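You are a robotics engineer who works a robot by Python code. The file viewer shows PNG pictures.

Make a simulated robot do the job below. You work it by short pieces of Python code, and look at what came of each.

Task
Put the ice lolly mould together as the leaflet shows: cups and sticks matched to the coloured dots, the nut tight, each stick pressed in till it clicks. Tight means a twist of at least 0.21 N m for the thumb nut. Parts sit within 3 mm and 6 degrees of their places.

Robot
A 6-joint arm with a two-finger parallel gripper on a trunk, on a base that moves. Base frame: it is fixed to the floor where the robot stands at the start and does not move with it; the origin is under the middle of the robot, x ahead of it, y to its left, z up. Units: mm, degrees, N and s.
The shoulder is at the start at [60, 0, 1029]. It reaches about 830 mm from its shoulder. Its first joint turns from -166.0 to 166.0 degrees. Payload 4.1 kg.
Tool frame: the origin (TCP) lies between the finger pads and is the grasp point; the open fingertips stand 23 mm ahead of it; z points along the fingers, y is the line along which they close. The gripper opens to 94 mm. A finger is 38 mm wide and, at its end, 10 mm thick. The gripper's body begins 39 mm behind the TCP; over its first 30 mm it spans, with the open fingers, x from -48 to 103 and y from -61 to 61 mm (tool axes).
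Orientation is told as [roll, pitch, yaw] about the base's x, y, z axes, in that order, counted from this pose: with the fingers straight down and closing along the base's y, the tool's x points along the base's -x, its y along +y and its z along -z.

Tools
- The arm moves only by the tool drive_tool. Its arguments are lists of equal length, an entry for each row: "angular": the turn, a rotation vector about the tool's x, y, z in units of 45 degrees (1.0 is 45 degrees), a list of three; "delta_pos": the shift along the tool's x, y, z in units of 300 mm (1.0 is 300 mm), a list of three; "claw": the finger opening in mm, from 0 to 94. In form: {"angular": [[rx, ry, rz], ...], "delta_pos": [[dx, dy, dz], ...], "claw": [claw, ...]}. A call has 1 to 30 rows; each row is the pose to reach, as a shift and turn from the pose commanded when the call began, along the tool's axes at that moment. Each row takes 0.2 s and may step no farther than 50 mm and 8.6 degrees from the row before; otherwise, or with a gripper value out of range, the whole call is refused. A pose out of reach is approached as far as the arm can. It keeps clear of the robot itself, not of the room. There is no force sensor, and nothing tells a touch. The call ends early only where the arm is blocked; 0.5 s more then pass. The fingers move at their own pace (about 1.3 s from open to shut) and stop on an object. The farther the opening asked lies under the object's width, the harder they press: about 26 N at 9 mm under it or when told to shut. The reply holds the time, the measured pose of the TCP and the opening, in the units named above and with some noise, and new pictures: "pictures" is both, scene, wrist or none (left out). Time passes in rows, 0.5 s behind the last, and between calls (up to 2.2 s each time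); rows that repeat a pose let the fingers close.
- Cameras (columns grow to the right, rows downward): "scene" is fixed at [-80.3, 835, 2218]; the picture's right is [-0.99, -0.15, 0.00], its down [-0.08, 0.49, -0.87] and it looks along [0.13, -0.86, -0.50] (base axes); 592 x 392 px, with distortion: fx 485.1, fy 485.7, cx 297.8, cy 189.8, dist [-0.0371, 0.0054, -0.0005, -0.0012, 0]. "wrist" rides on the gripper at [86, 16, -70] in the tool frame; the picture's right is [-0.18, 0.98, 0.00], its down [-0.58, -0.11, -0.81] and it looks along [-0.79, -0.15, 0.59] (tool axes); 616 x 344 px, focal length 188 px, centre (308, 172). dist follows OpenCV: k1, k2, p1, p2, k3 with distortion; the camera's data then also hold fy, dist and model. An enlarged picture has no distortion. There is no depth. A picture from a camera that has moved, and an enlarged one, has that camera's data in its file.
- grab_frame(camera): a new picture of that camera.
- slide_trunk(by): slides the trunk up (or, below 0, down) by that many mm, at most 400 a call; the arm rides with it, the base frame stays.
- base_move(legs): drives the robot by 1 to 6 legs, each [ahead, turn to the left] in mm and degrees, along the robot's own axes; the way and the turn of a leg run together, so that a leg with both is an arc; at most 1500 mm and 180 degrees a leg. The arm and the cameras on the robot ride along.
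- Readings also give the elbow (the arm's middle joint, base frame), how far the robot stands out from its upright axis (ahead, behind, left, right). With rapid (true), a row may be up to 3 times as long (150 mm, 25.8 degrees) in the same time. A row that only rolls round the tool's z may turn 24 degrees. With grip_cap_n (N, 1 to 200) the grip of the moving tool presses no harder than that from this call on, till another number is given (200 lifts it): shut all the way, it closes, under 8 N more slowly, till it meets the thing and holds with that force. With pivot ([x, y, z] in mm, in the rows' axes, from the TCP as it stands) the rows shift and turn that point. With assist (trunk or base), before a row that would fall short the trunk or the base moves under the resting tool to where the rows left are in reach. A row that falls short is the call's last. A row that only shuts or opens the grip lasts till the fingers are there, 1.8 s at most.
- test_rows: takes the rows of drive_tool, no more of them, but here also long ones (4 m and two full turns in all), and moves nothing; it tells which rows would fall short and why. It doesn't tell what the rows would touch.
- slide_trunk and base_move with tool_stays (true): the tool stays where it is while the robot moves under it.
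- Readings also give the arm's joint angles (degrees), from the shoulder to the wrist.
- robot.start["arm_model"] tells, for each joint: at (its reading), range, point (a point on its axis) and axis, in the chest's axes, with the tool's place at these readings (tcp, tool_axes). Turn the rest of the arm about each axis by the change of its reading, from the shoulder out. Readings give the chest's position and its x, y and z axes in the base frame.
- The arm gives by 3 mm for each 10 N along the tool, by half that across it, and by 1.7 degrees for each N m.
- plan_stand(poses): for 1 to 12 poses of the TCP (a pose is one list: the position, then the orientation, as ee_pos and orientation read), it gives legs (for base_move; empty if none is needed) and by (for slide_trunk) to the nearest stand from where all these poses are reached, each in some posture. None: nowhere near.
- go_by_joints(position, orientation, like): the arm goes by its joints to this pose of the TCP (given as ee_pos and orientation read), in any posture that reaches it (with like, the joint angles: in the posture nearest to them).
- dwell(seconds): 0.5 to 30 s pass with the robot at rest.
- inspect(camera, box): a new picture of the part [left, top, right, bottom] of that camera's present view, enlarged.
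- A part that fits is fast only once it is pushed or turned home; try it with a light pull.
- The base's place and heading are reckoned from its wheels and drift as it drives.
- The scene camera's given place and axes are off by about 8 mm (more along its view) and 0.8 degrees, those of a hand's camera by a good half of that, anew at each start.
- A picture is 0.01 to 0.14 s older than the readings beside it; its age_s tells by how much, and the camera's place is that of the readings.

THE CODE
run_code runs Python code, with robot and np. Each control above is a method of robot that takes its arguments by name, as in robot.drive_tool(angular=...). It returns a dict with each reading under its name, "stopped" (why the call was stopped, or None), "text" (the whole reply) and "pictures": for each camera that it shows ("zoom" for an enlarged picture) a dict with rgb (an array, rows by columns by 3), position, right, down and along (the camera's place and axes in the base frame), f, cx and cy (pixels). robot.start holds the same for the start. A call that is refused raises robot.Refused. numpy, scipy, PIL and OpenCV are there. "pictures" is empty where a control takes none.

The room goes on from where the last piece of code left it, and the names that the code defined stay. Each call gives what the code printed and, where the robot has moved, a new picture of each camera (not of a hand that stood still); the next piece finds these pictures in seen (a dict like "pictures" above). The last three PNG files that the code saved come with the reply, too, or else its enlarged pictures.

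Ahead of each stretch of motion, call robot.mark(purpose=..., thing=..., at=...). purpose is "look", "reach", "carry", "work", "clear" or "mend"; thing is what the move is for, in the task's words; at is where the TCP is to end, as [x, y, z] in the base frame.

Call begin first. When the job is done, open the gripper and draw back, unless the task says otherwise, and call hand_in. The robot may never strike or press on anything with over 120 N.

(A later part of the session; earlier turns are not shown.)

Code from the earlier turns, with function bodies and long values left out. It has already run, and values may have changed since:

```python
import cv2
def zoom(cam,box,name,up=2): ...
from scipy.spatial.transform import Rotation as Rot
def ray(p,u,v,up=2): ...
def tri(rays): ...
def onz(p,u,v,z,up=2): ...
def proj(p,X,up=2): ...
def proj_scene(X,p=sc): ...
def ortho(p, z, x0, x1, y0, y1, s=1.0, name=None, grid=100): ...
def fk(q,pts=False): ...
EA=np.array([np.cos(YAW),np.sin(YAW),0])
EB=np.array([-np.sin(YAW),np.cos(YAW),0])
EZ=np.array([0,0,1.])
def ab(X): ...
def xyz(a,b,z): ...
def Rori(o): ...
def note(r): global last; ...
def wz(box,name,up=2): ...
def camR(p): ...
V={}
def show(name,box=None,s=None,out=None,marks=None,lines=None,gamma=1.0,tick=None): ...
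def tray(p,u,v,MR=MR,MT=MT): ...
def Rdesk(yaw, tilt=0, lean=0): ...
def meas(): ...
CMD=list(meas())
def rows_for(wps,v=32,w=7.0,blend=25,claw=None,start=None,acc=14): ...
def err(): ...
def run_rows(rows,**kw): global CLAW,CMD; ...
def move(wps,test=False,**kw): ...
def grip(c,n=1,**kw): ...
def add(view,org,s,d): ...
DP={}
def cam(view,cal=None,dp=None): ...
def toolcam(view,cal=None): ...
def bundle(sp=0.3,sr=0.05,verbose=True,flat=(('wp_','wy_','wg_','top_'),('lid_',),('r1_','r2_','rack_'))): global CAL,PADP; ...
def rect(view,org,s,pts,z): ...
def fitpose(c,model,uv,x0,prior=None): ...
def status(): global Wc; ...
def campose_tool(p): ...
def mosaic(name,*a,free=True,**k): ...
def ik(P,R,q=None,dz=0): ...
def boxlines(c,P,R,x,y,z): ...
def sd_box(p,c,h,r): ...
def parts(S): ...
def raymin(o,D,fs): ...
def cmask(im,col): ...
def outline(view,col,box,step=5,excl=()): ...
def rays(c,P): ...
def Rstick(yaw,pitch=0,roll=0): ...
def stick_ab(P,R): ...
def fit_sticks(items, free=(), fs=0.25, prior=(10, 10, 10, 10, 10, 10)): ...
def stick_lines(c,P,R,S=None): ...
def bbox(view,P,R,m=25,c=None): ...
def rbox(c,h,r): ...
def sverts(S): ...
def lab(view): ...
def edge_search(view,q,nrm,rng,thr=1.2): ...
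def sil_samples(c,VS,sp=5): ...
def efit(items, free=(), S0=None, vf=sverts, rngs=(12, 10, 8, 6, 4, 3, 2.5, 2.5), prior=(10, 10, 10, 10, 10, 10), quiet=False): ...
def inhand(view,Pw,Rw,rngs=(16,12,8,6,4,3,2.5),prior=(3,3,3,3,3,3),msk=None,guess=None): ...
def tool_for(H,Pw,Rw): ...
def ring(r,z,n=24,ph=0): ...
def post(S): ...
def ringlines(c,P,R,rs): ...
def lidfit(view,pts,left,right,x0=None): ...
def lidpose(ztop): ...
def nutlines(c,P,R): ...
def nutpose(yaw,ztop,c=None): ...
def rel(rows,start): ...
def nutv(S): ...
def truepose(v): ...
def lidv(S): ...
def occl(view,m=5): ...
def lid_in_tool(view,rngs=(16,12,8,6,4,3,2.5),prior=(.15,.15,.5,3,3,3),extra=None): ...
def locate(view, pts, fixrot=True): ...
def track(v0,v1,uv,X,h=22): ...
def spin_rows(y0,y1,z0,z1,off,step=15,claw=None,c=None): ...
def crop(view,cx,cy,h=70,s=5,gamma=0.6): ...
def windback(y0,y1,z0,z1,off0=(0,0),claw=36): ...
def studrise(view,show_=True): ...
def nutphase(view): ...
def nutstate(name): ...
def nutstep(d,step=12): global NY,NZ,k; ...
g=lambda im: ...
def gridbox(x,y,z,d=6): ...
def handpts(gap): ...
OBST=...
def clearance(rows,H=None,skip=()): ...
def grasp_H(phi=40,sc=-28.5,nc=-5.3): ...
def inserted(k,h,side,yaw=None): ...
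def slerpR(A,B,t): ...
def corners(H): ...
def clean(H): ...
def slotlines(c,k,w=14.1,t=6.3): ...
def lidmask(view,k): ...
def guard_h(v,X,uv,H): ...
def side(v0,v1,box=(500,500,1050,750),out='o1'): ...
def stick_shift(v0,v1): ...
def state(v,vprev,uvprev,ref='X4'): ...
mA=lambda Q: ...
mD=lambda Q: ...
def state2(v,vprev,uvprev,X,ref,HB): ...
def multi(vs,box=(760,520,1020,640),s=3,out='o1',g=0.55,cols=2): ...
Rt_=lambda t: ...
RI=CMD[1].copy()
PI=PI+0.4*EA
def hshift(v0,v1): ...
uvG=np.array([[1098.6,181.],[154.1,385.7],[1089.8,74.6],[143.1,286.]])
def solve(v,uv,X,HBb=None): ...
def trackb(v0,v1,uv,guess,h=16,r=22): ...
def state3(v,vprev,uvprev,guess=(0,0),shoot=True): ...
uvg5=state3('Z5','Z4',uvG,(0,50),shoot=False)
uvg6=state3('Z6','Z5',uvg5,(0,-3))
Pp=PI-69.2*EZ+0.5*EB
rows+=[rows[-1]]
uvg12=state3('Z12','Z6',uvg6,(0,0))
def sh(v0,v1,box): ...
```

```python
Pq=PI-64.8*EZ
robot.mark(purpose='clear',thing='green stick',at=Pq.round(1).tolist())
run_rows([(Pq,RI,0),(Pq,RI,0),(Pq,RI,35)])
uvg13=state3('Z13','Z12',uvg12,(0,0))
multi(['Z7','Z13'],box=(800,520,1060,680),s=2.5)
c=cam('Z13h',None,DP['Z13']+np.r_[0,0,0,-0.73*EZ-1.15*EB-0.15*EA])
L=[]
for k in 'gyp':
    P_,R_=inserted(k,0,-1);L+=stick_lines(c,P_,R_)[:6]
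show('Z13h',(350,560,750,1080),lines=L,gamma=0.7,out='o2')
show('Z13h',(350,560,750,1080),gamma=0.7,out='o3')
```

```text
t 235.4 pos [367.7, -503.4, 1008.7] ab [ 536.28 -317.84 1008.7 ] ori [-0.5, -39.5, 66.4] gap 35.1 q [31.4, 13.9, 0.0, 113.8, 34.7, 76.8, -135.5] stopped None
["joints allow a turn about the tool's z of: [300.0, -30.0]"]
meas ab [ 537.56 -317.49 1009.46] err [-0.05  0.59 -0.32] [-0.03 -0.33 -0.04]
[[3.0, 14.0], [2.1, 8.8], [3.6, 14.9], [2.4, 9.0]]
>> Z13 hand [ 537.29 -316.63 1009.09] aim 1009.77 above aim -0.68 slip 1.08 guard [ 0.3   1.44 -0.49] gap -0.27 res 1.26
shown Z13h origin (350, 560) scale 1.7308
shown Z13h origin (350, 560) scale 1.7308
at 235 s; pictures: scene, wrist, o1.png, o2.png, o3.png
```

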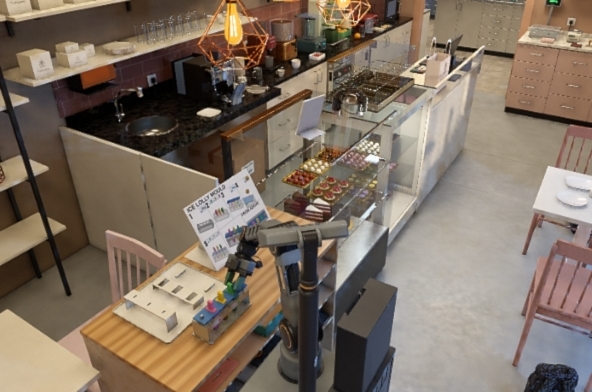

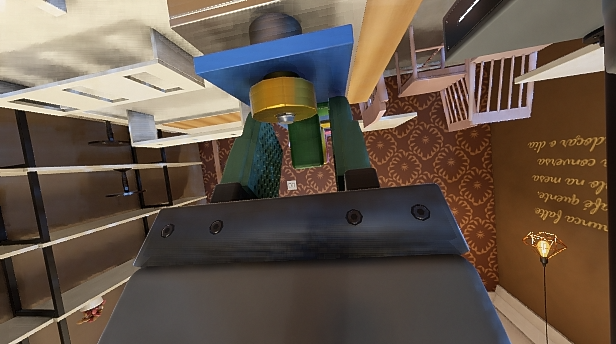

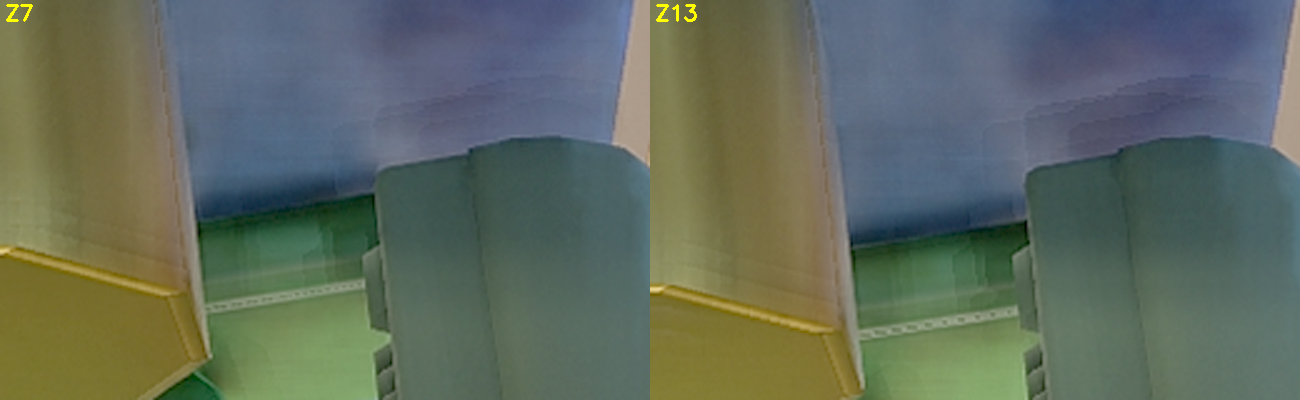

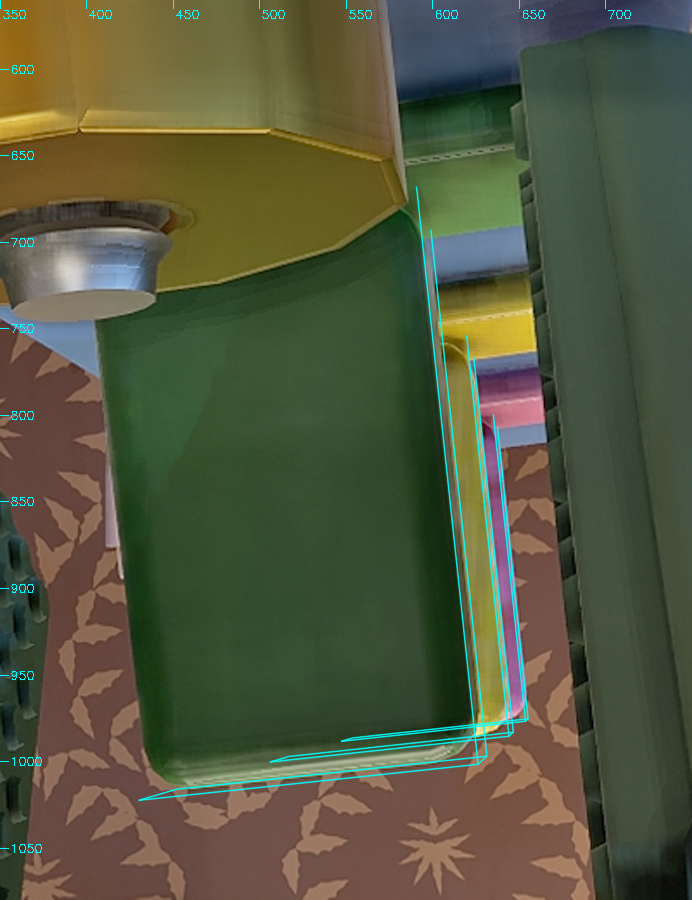

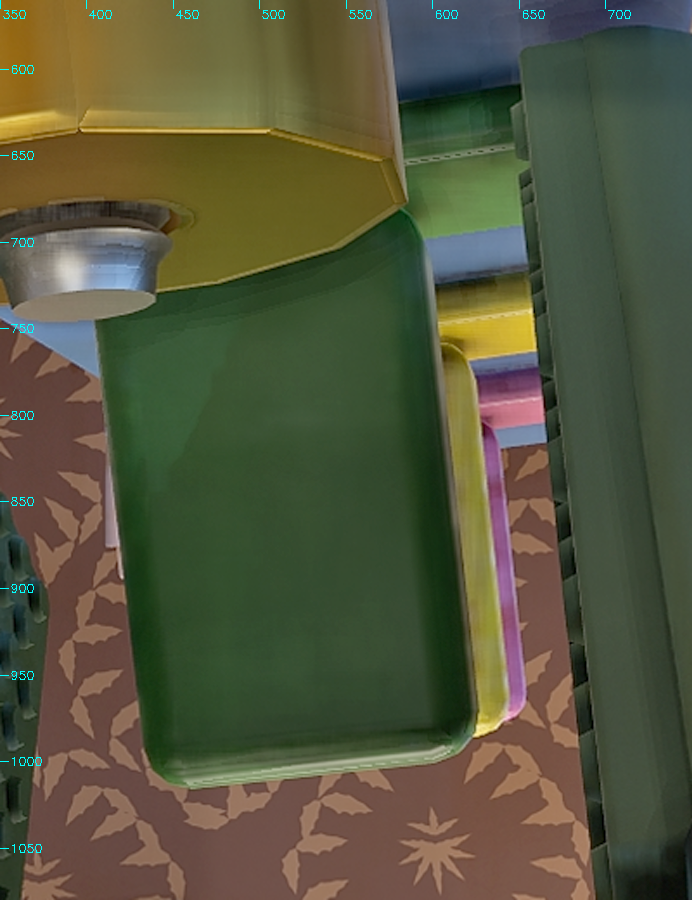

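```python
OBST['gh']=((526.5,549),(-300,-287.5),(976,1016.5));OBST['gg']=((517.5,558),(-305,-282.5),(976,980.5))
P0,R0=CMD
Pe=xyz(530,-410,1120);Re=Rdesk(89,15)
wp=[(P0+30*EZ-6*EB,R0,dict(v=20)),(Pe,Re,dict(v=34,claw=70))]
rows=rows_for(wp);clearance(rows);print(ik(Pe,Re,np.array([31,14,114,35,77,-135.])))
t_=robot.test_rows(**rel(rows,CMD))['text'];print(t_)
if 'every row' in t_:
    robot.mark(purpose='clear',thing='ice lolly mould',at=Pe.round(1).tolist())
    run_rows(rows)
    mosaic('F1',(150,0,470,200));show('F1',gamma=0.8)
    mosaic('S19',(130,230,290,370),cam='scene');DP['S19']=DP['S'];show('S19')
```

```text
7 rows; near: [(('finger', 'nut'), (4.9, 0)), (('finger', 'gh'), (6.0, 0)), (('finger', 'lid'), (9.3, 0)), (('finger', 'gg'), (13.1, 0)), (('finger', 'stud'), (15.0, 0))]
(array([  35.,    7.,   97.,   13.,   85., -125.]), 0.0)
every row is in reach
t 237.2 pos [323.3, -586.7, 1119.7] ab [ 528.28 -411.9  1119.7 ] ori [0.1, -15.2, 65.9] gap 70.0 q [35.1, 6.7, 0.0, 96.9, 12.6, 85.1, -125.2] stopped None
["joints allow a turn about the tool's z of: [290.0, -40.0]"]
meas ab [ 528.04 -411.36 1121.04] err [-1.96 -1.36  1.04] [0.13 0.07 0.07]
shown F1 origin (0, 0) scale 0.6771
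shown S19 origin (0, 0) scale 1.0714
at 237 s; pictures: scene, wrist, F1.png, S19.png
```

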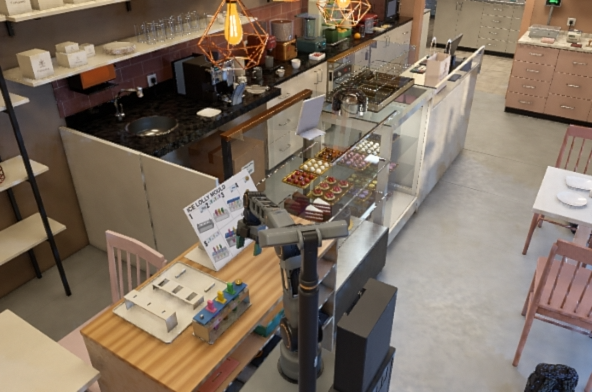

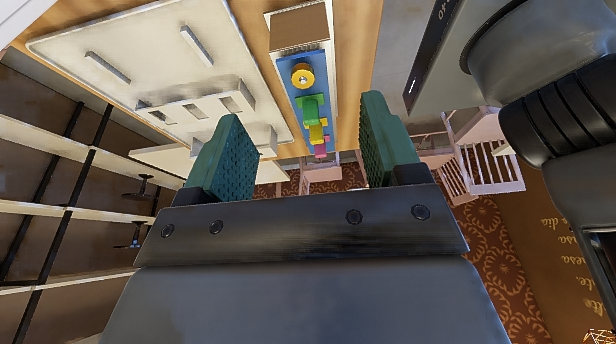

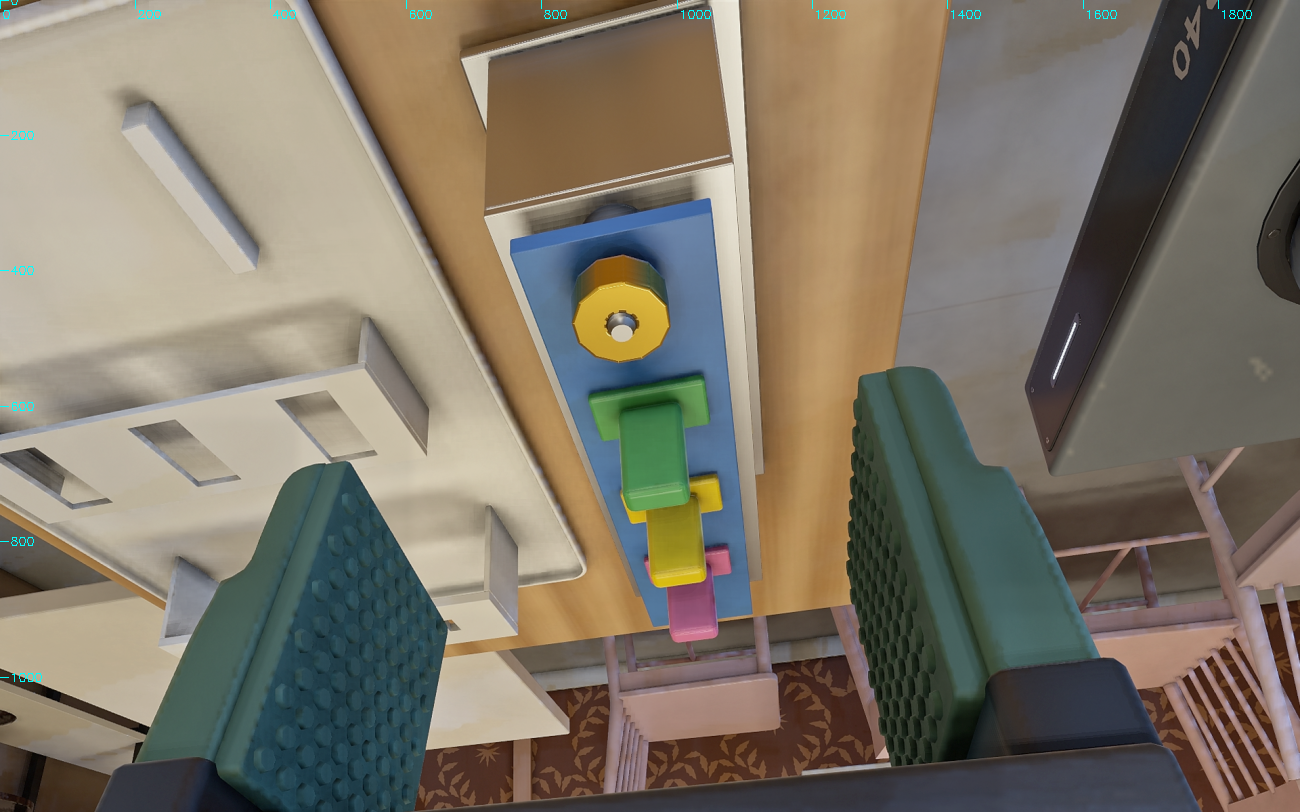

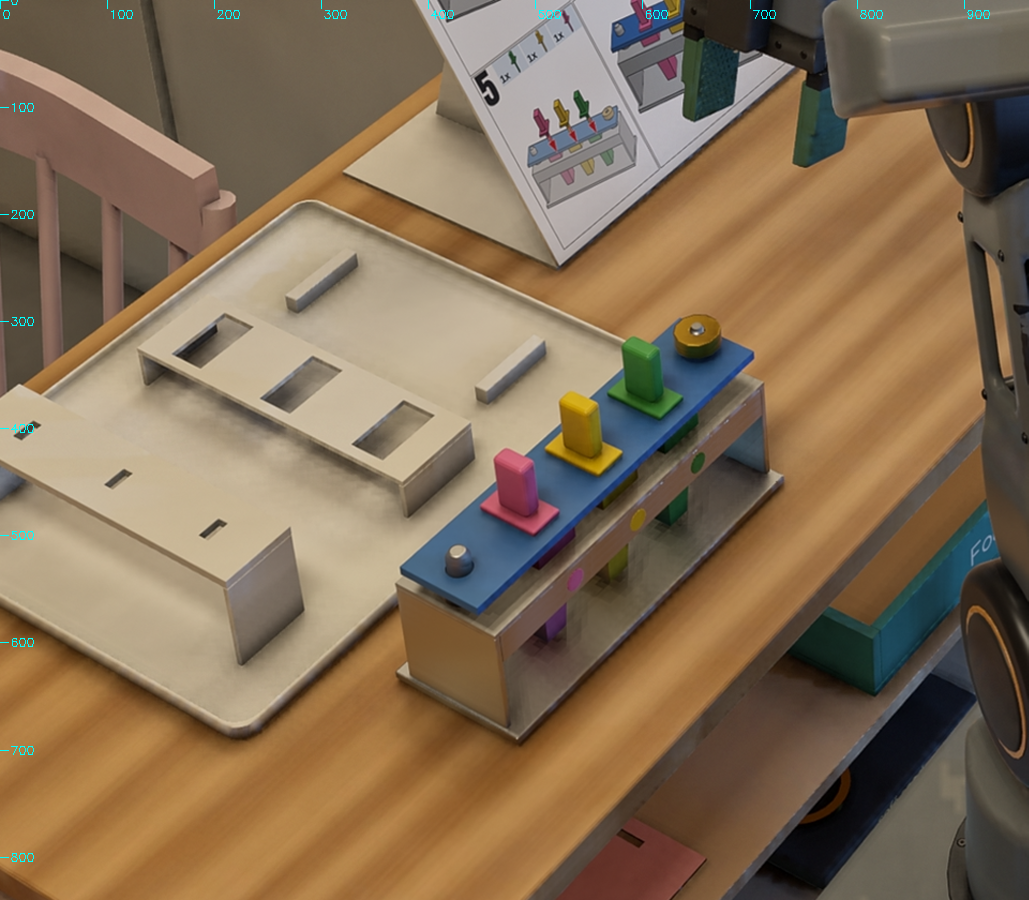

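```python
mosaic('S20',(185,255,265,335),cam='scene');DP['S20']=DP['S']
print('nut',sh('S7','S20',(290,130,355,195)),'yellow',sh('S7','S20',(175,205,255,300)))
mosaic('S21',(195,255,265,325),cam='scene');print('pink',sh('S11','S21',(50,260,140,355)))
mosaic('S22',(210,270,260,320),cam='scene');print('green',sh('S14','S22',(84,112,160,155)),'vs freed',sh('S17','S22',(84,112,160,155)))
multi(['S7','S20'],box=(260,110,400,250),s=4.5,g=0.9,out='o1')
show('S20',out='o2')
```

```text
nut [-0.05  0.05] yellow [ 0.02 -0.  ]
pink [-0.01  0.02]
green [0.09 0.35] vs freed [-0.5   2.75]
shown S20 origin (0, 0) scale 1.875
at 237 s; pictures: o1.png, o2.png
```

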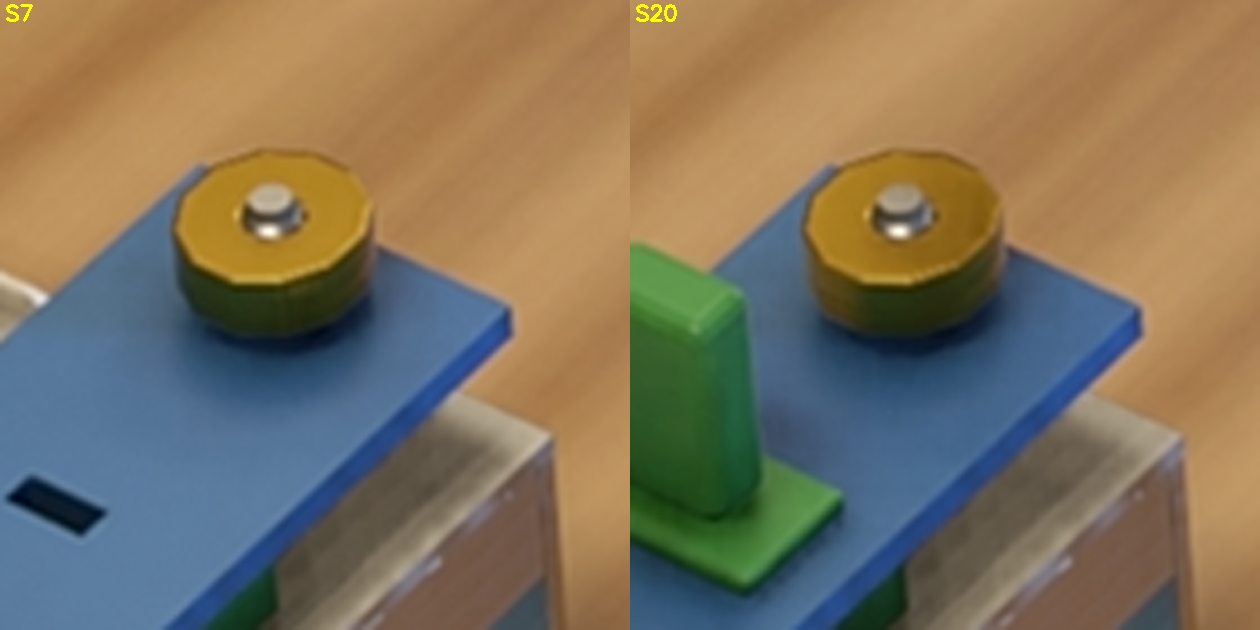

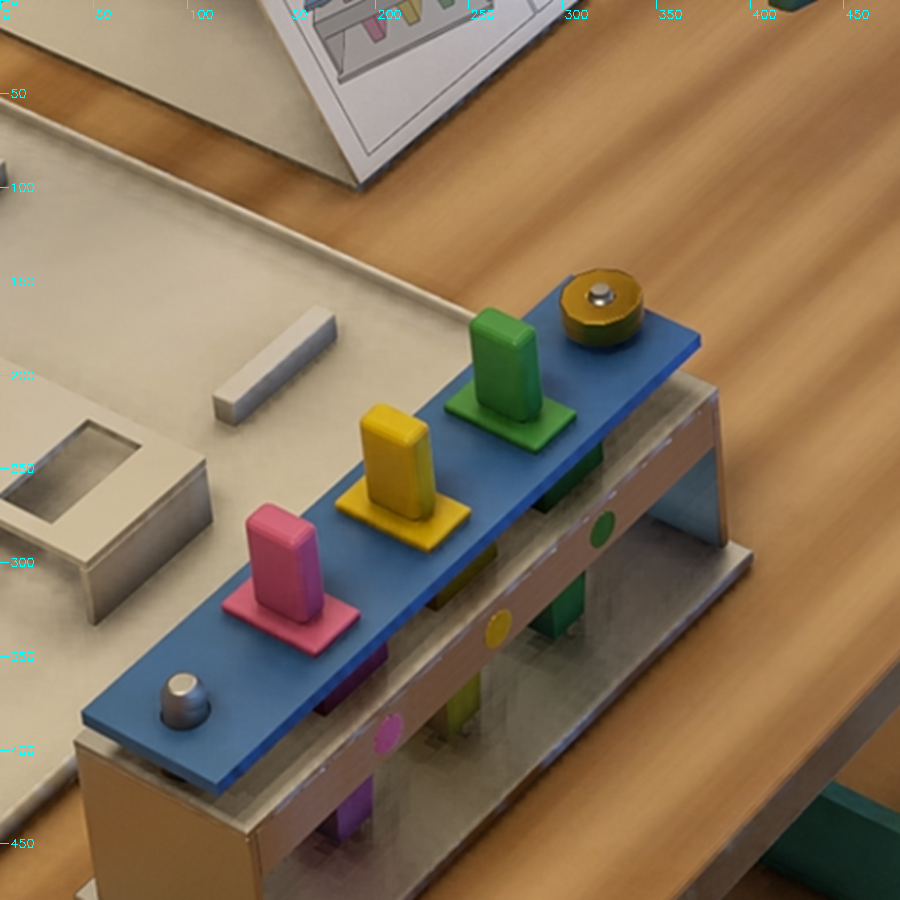

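Request:
hand_in()

```text
Handed in.
```

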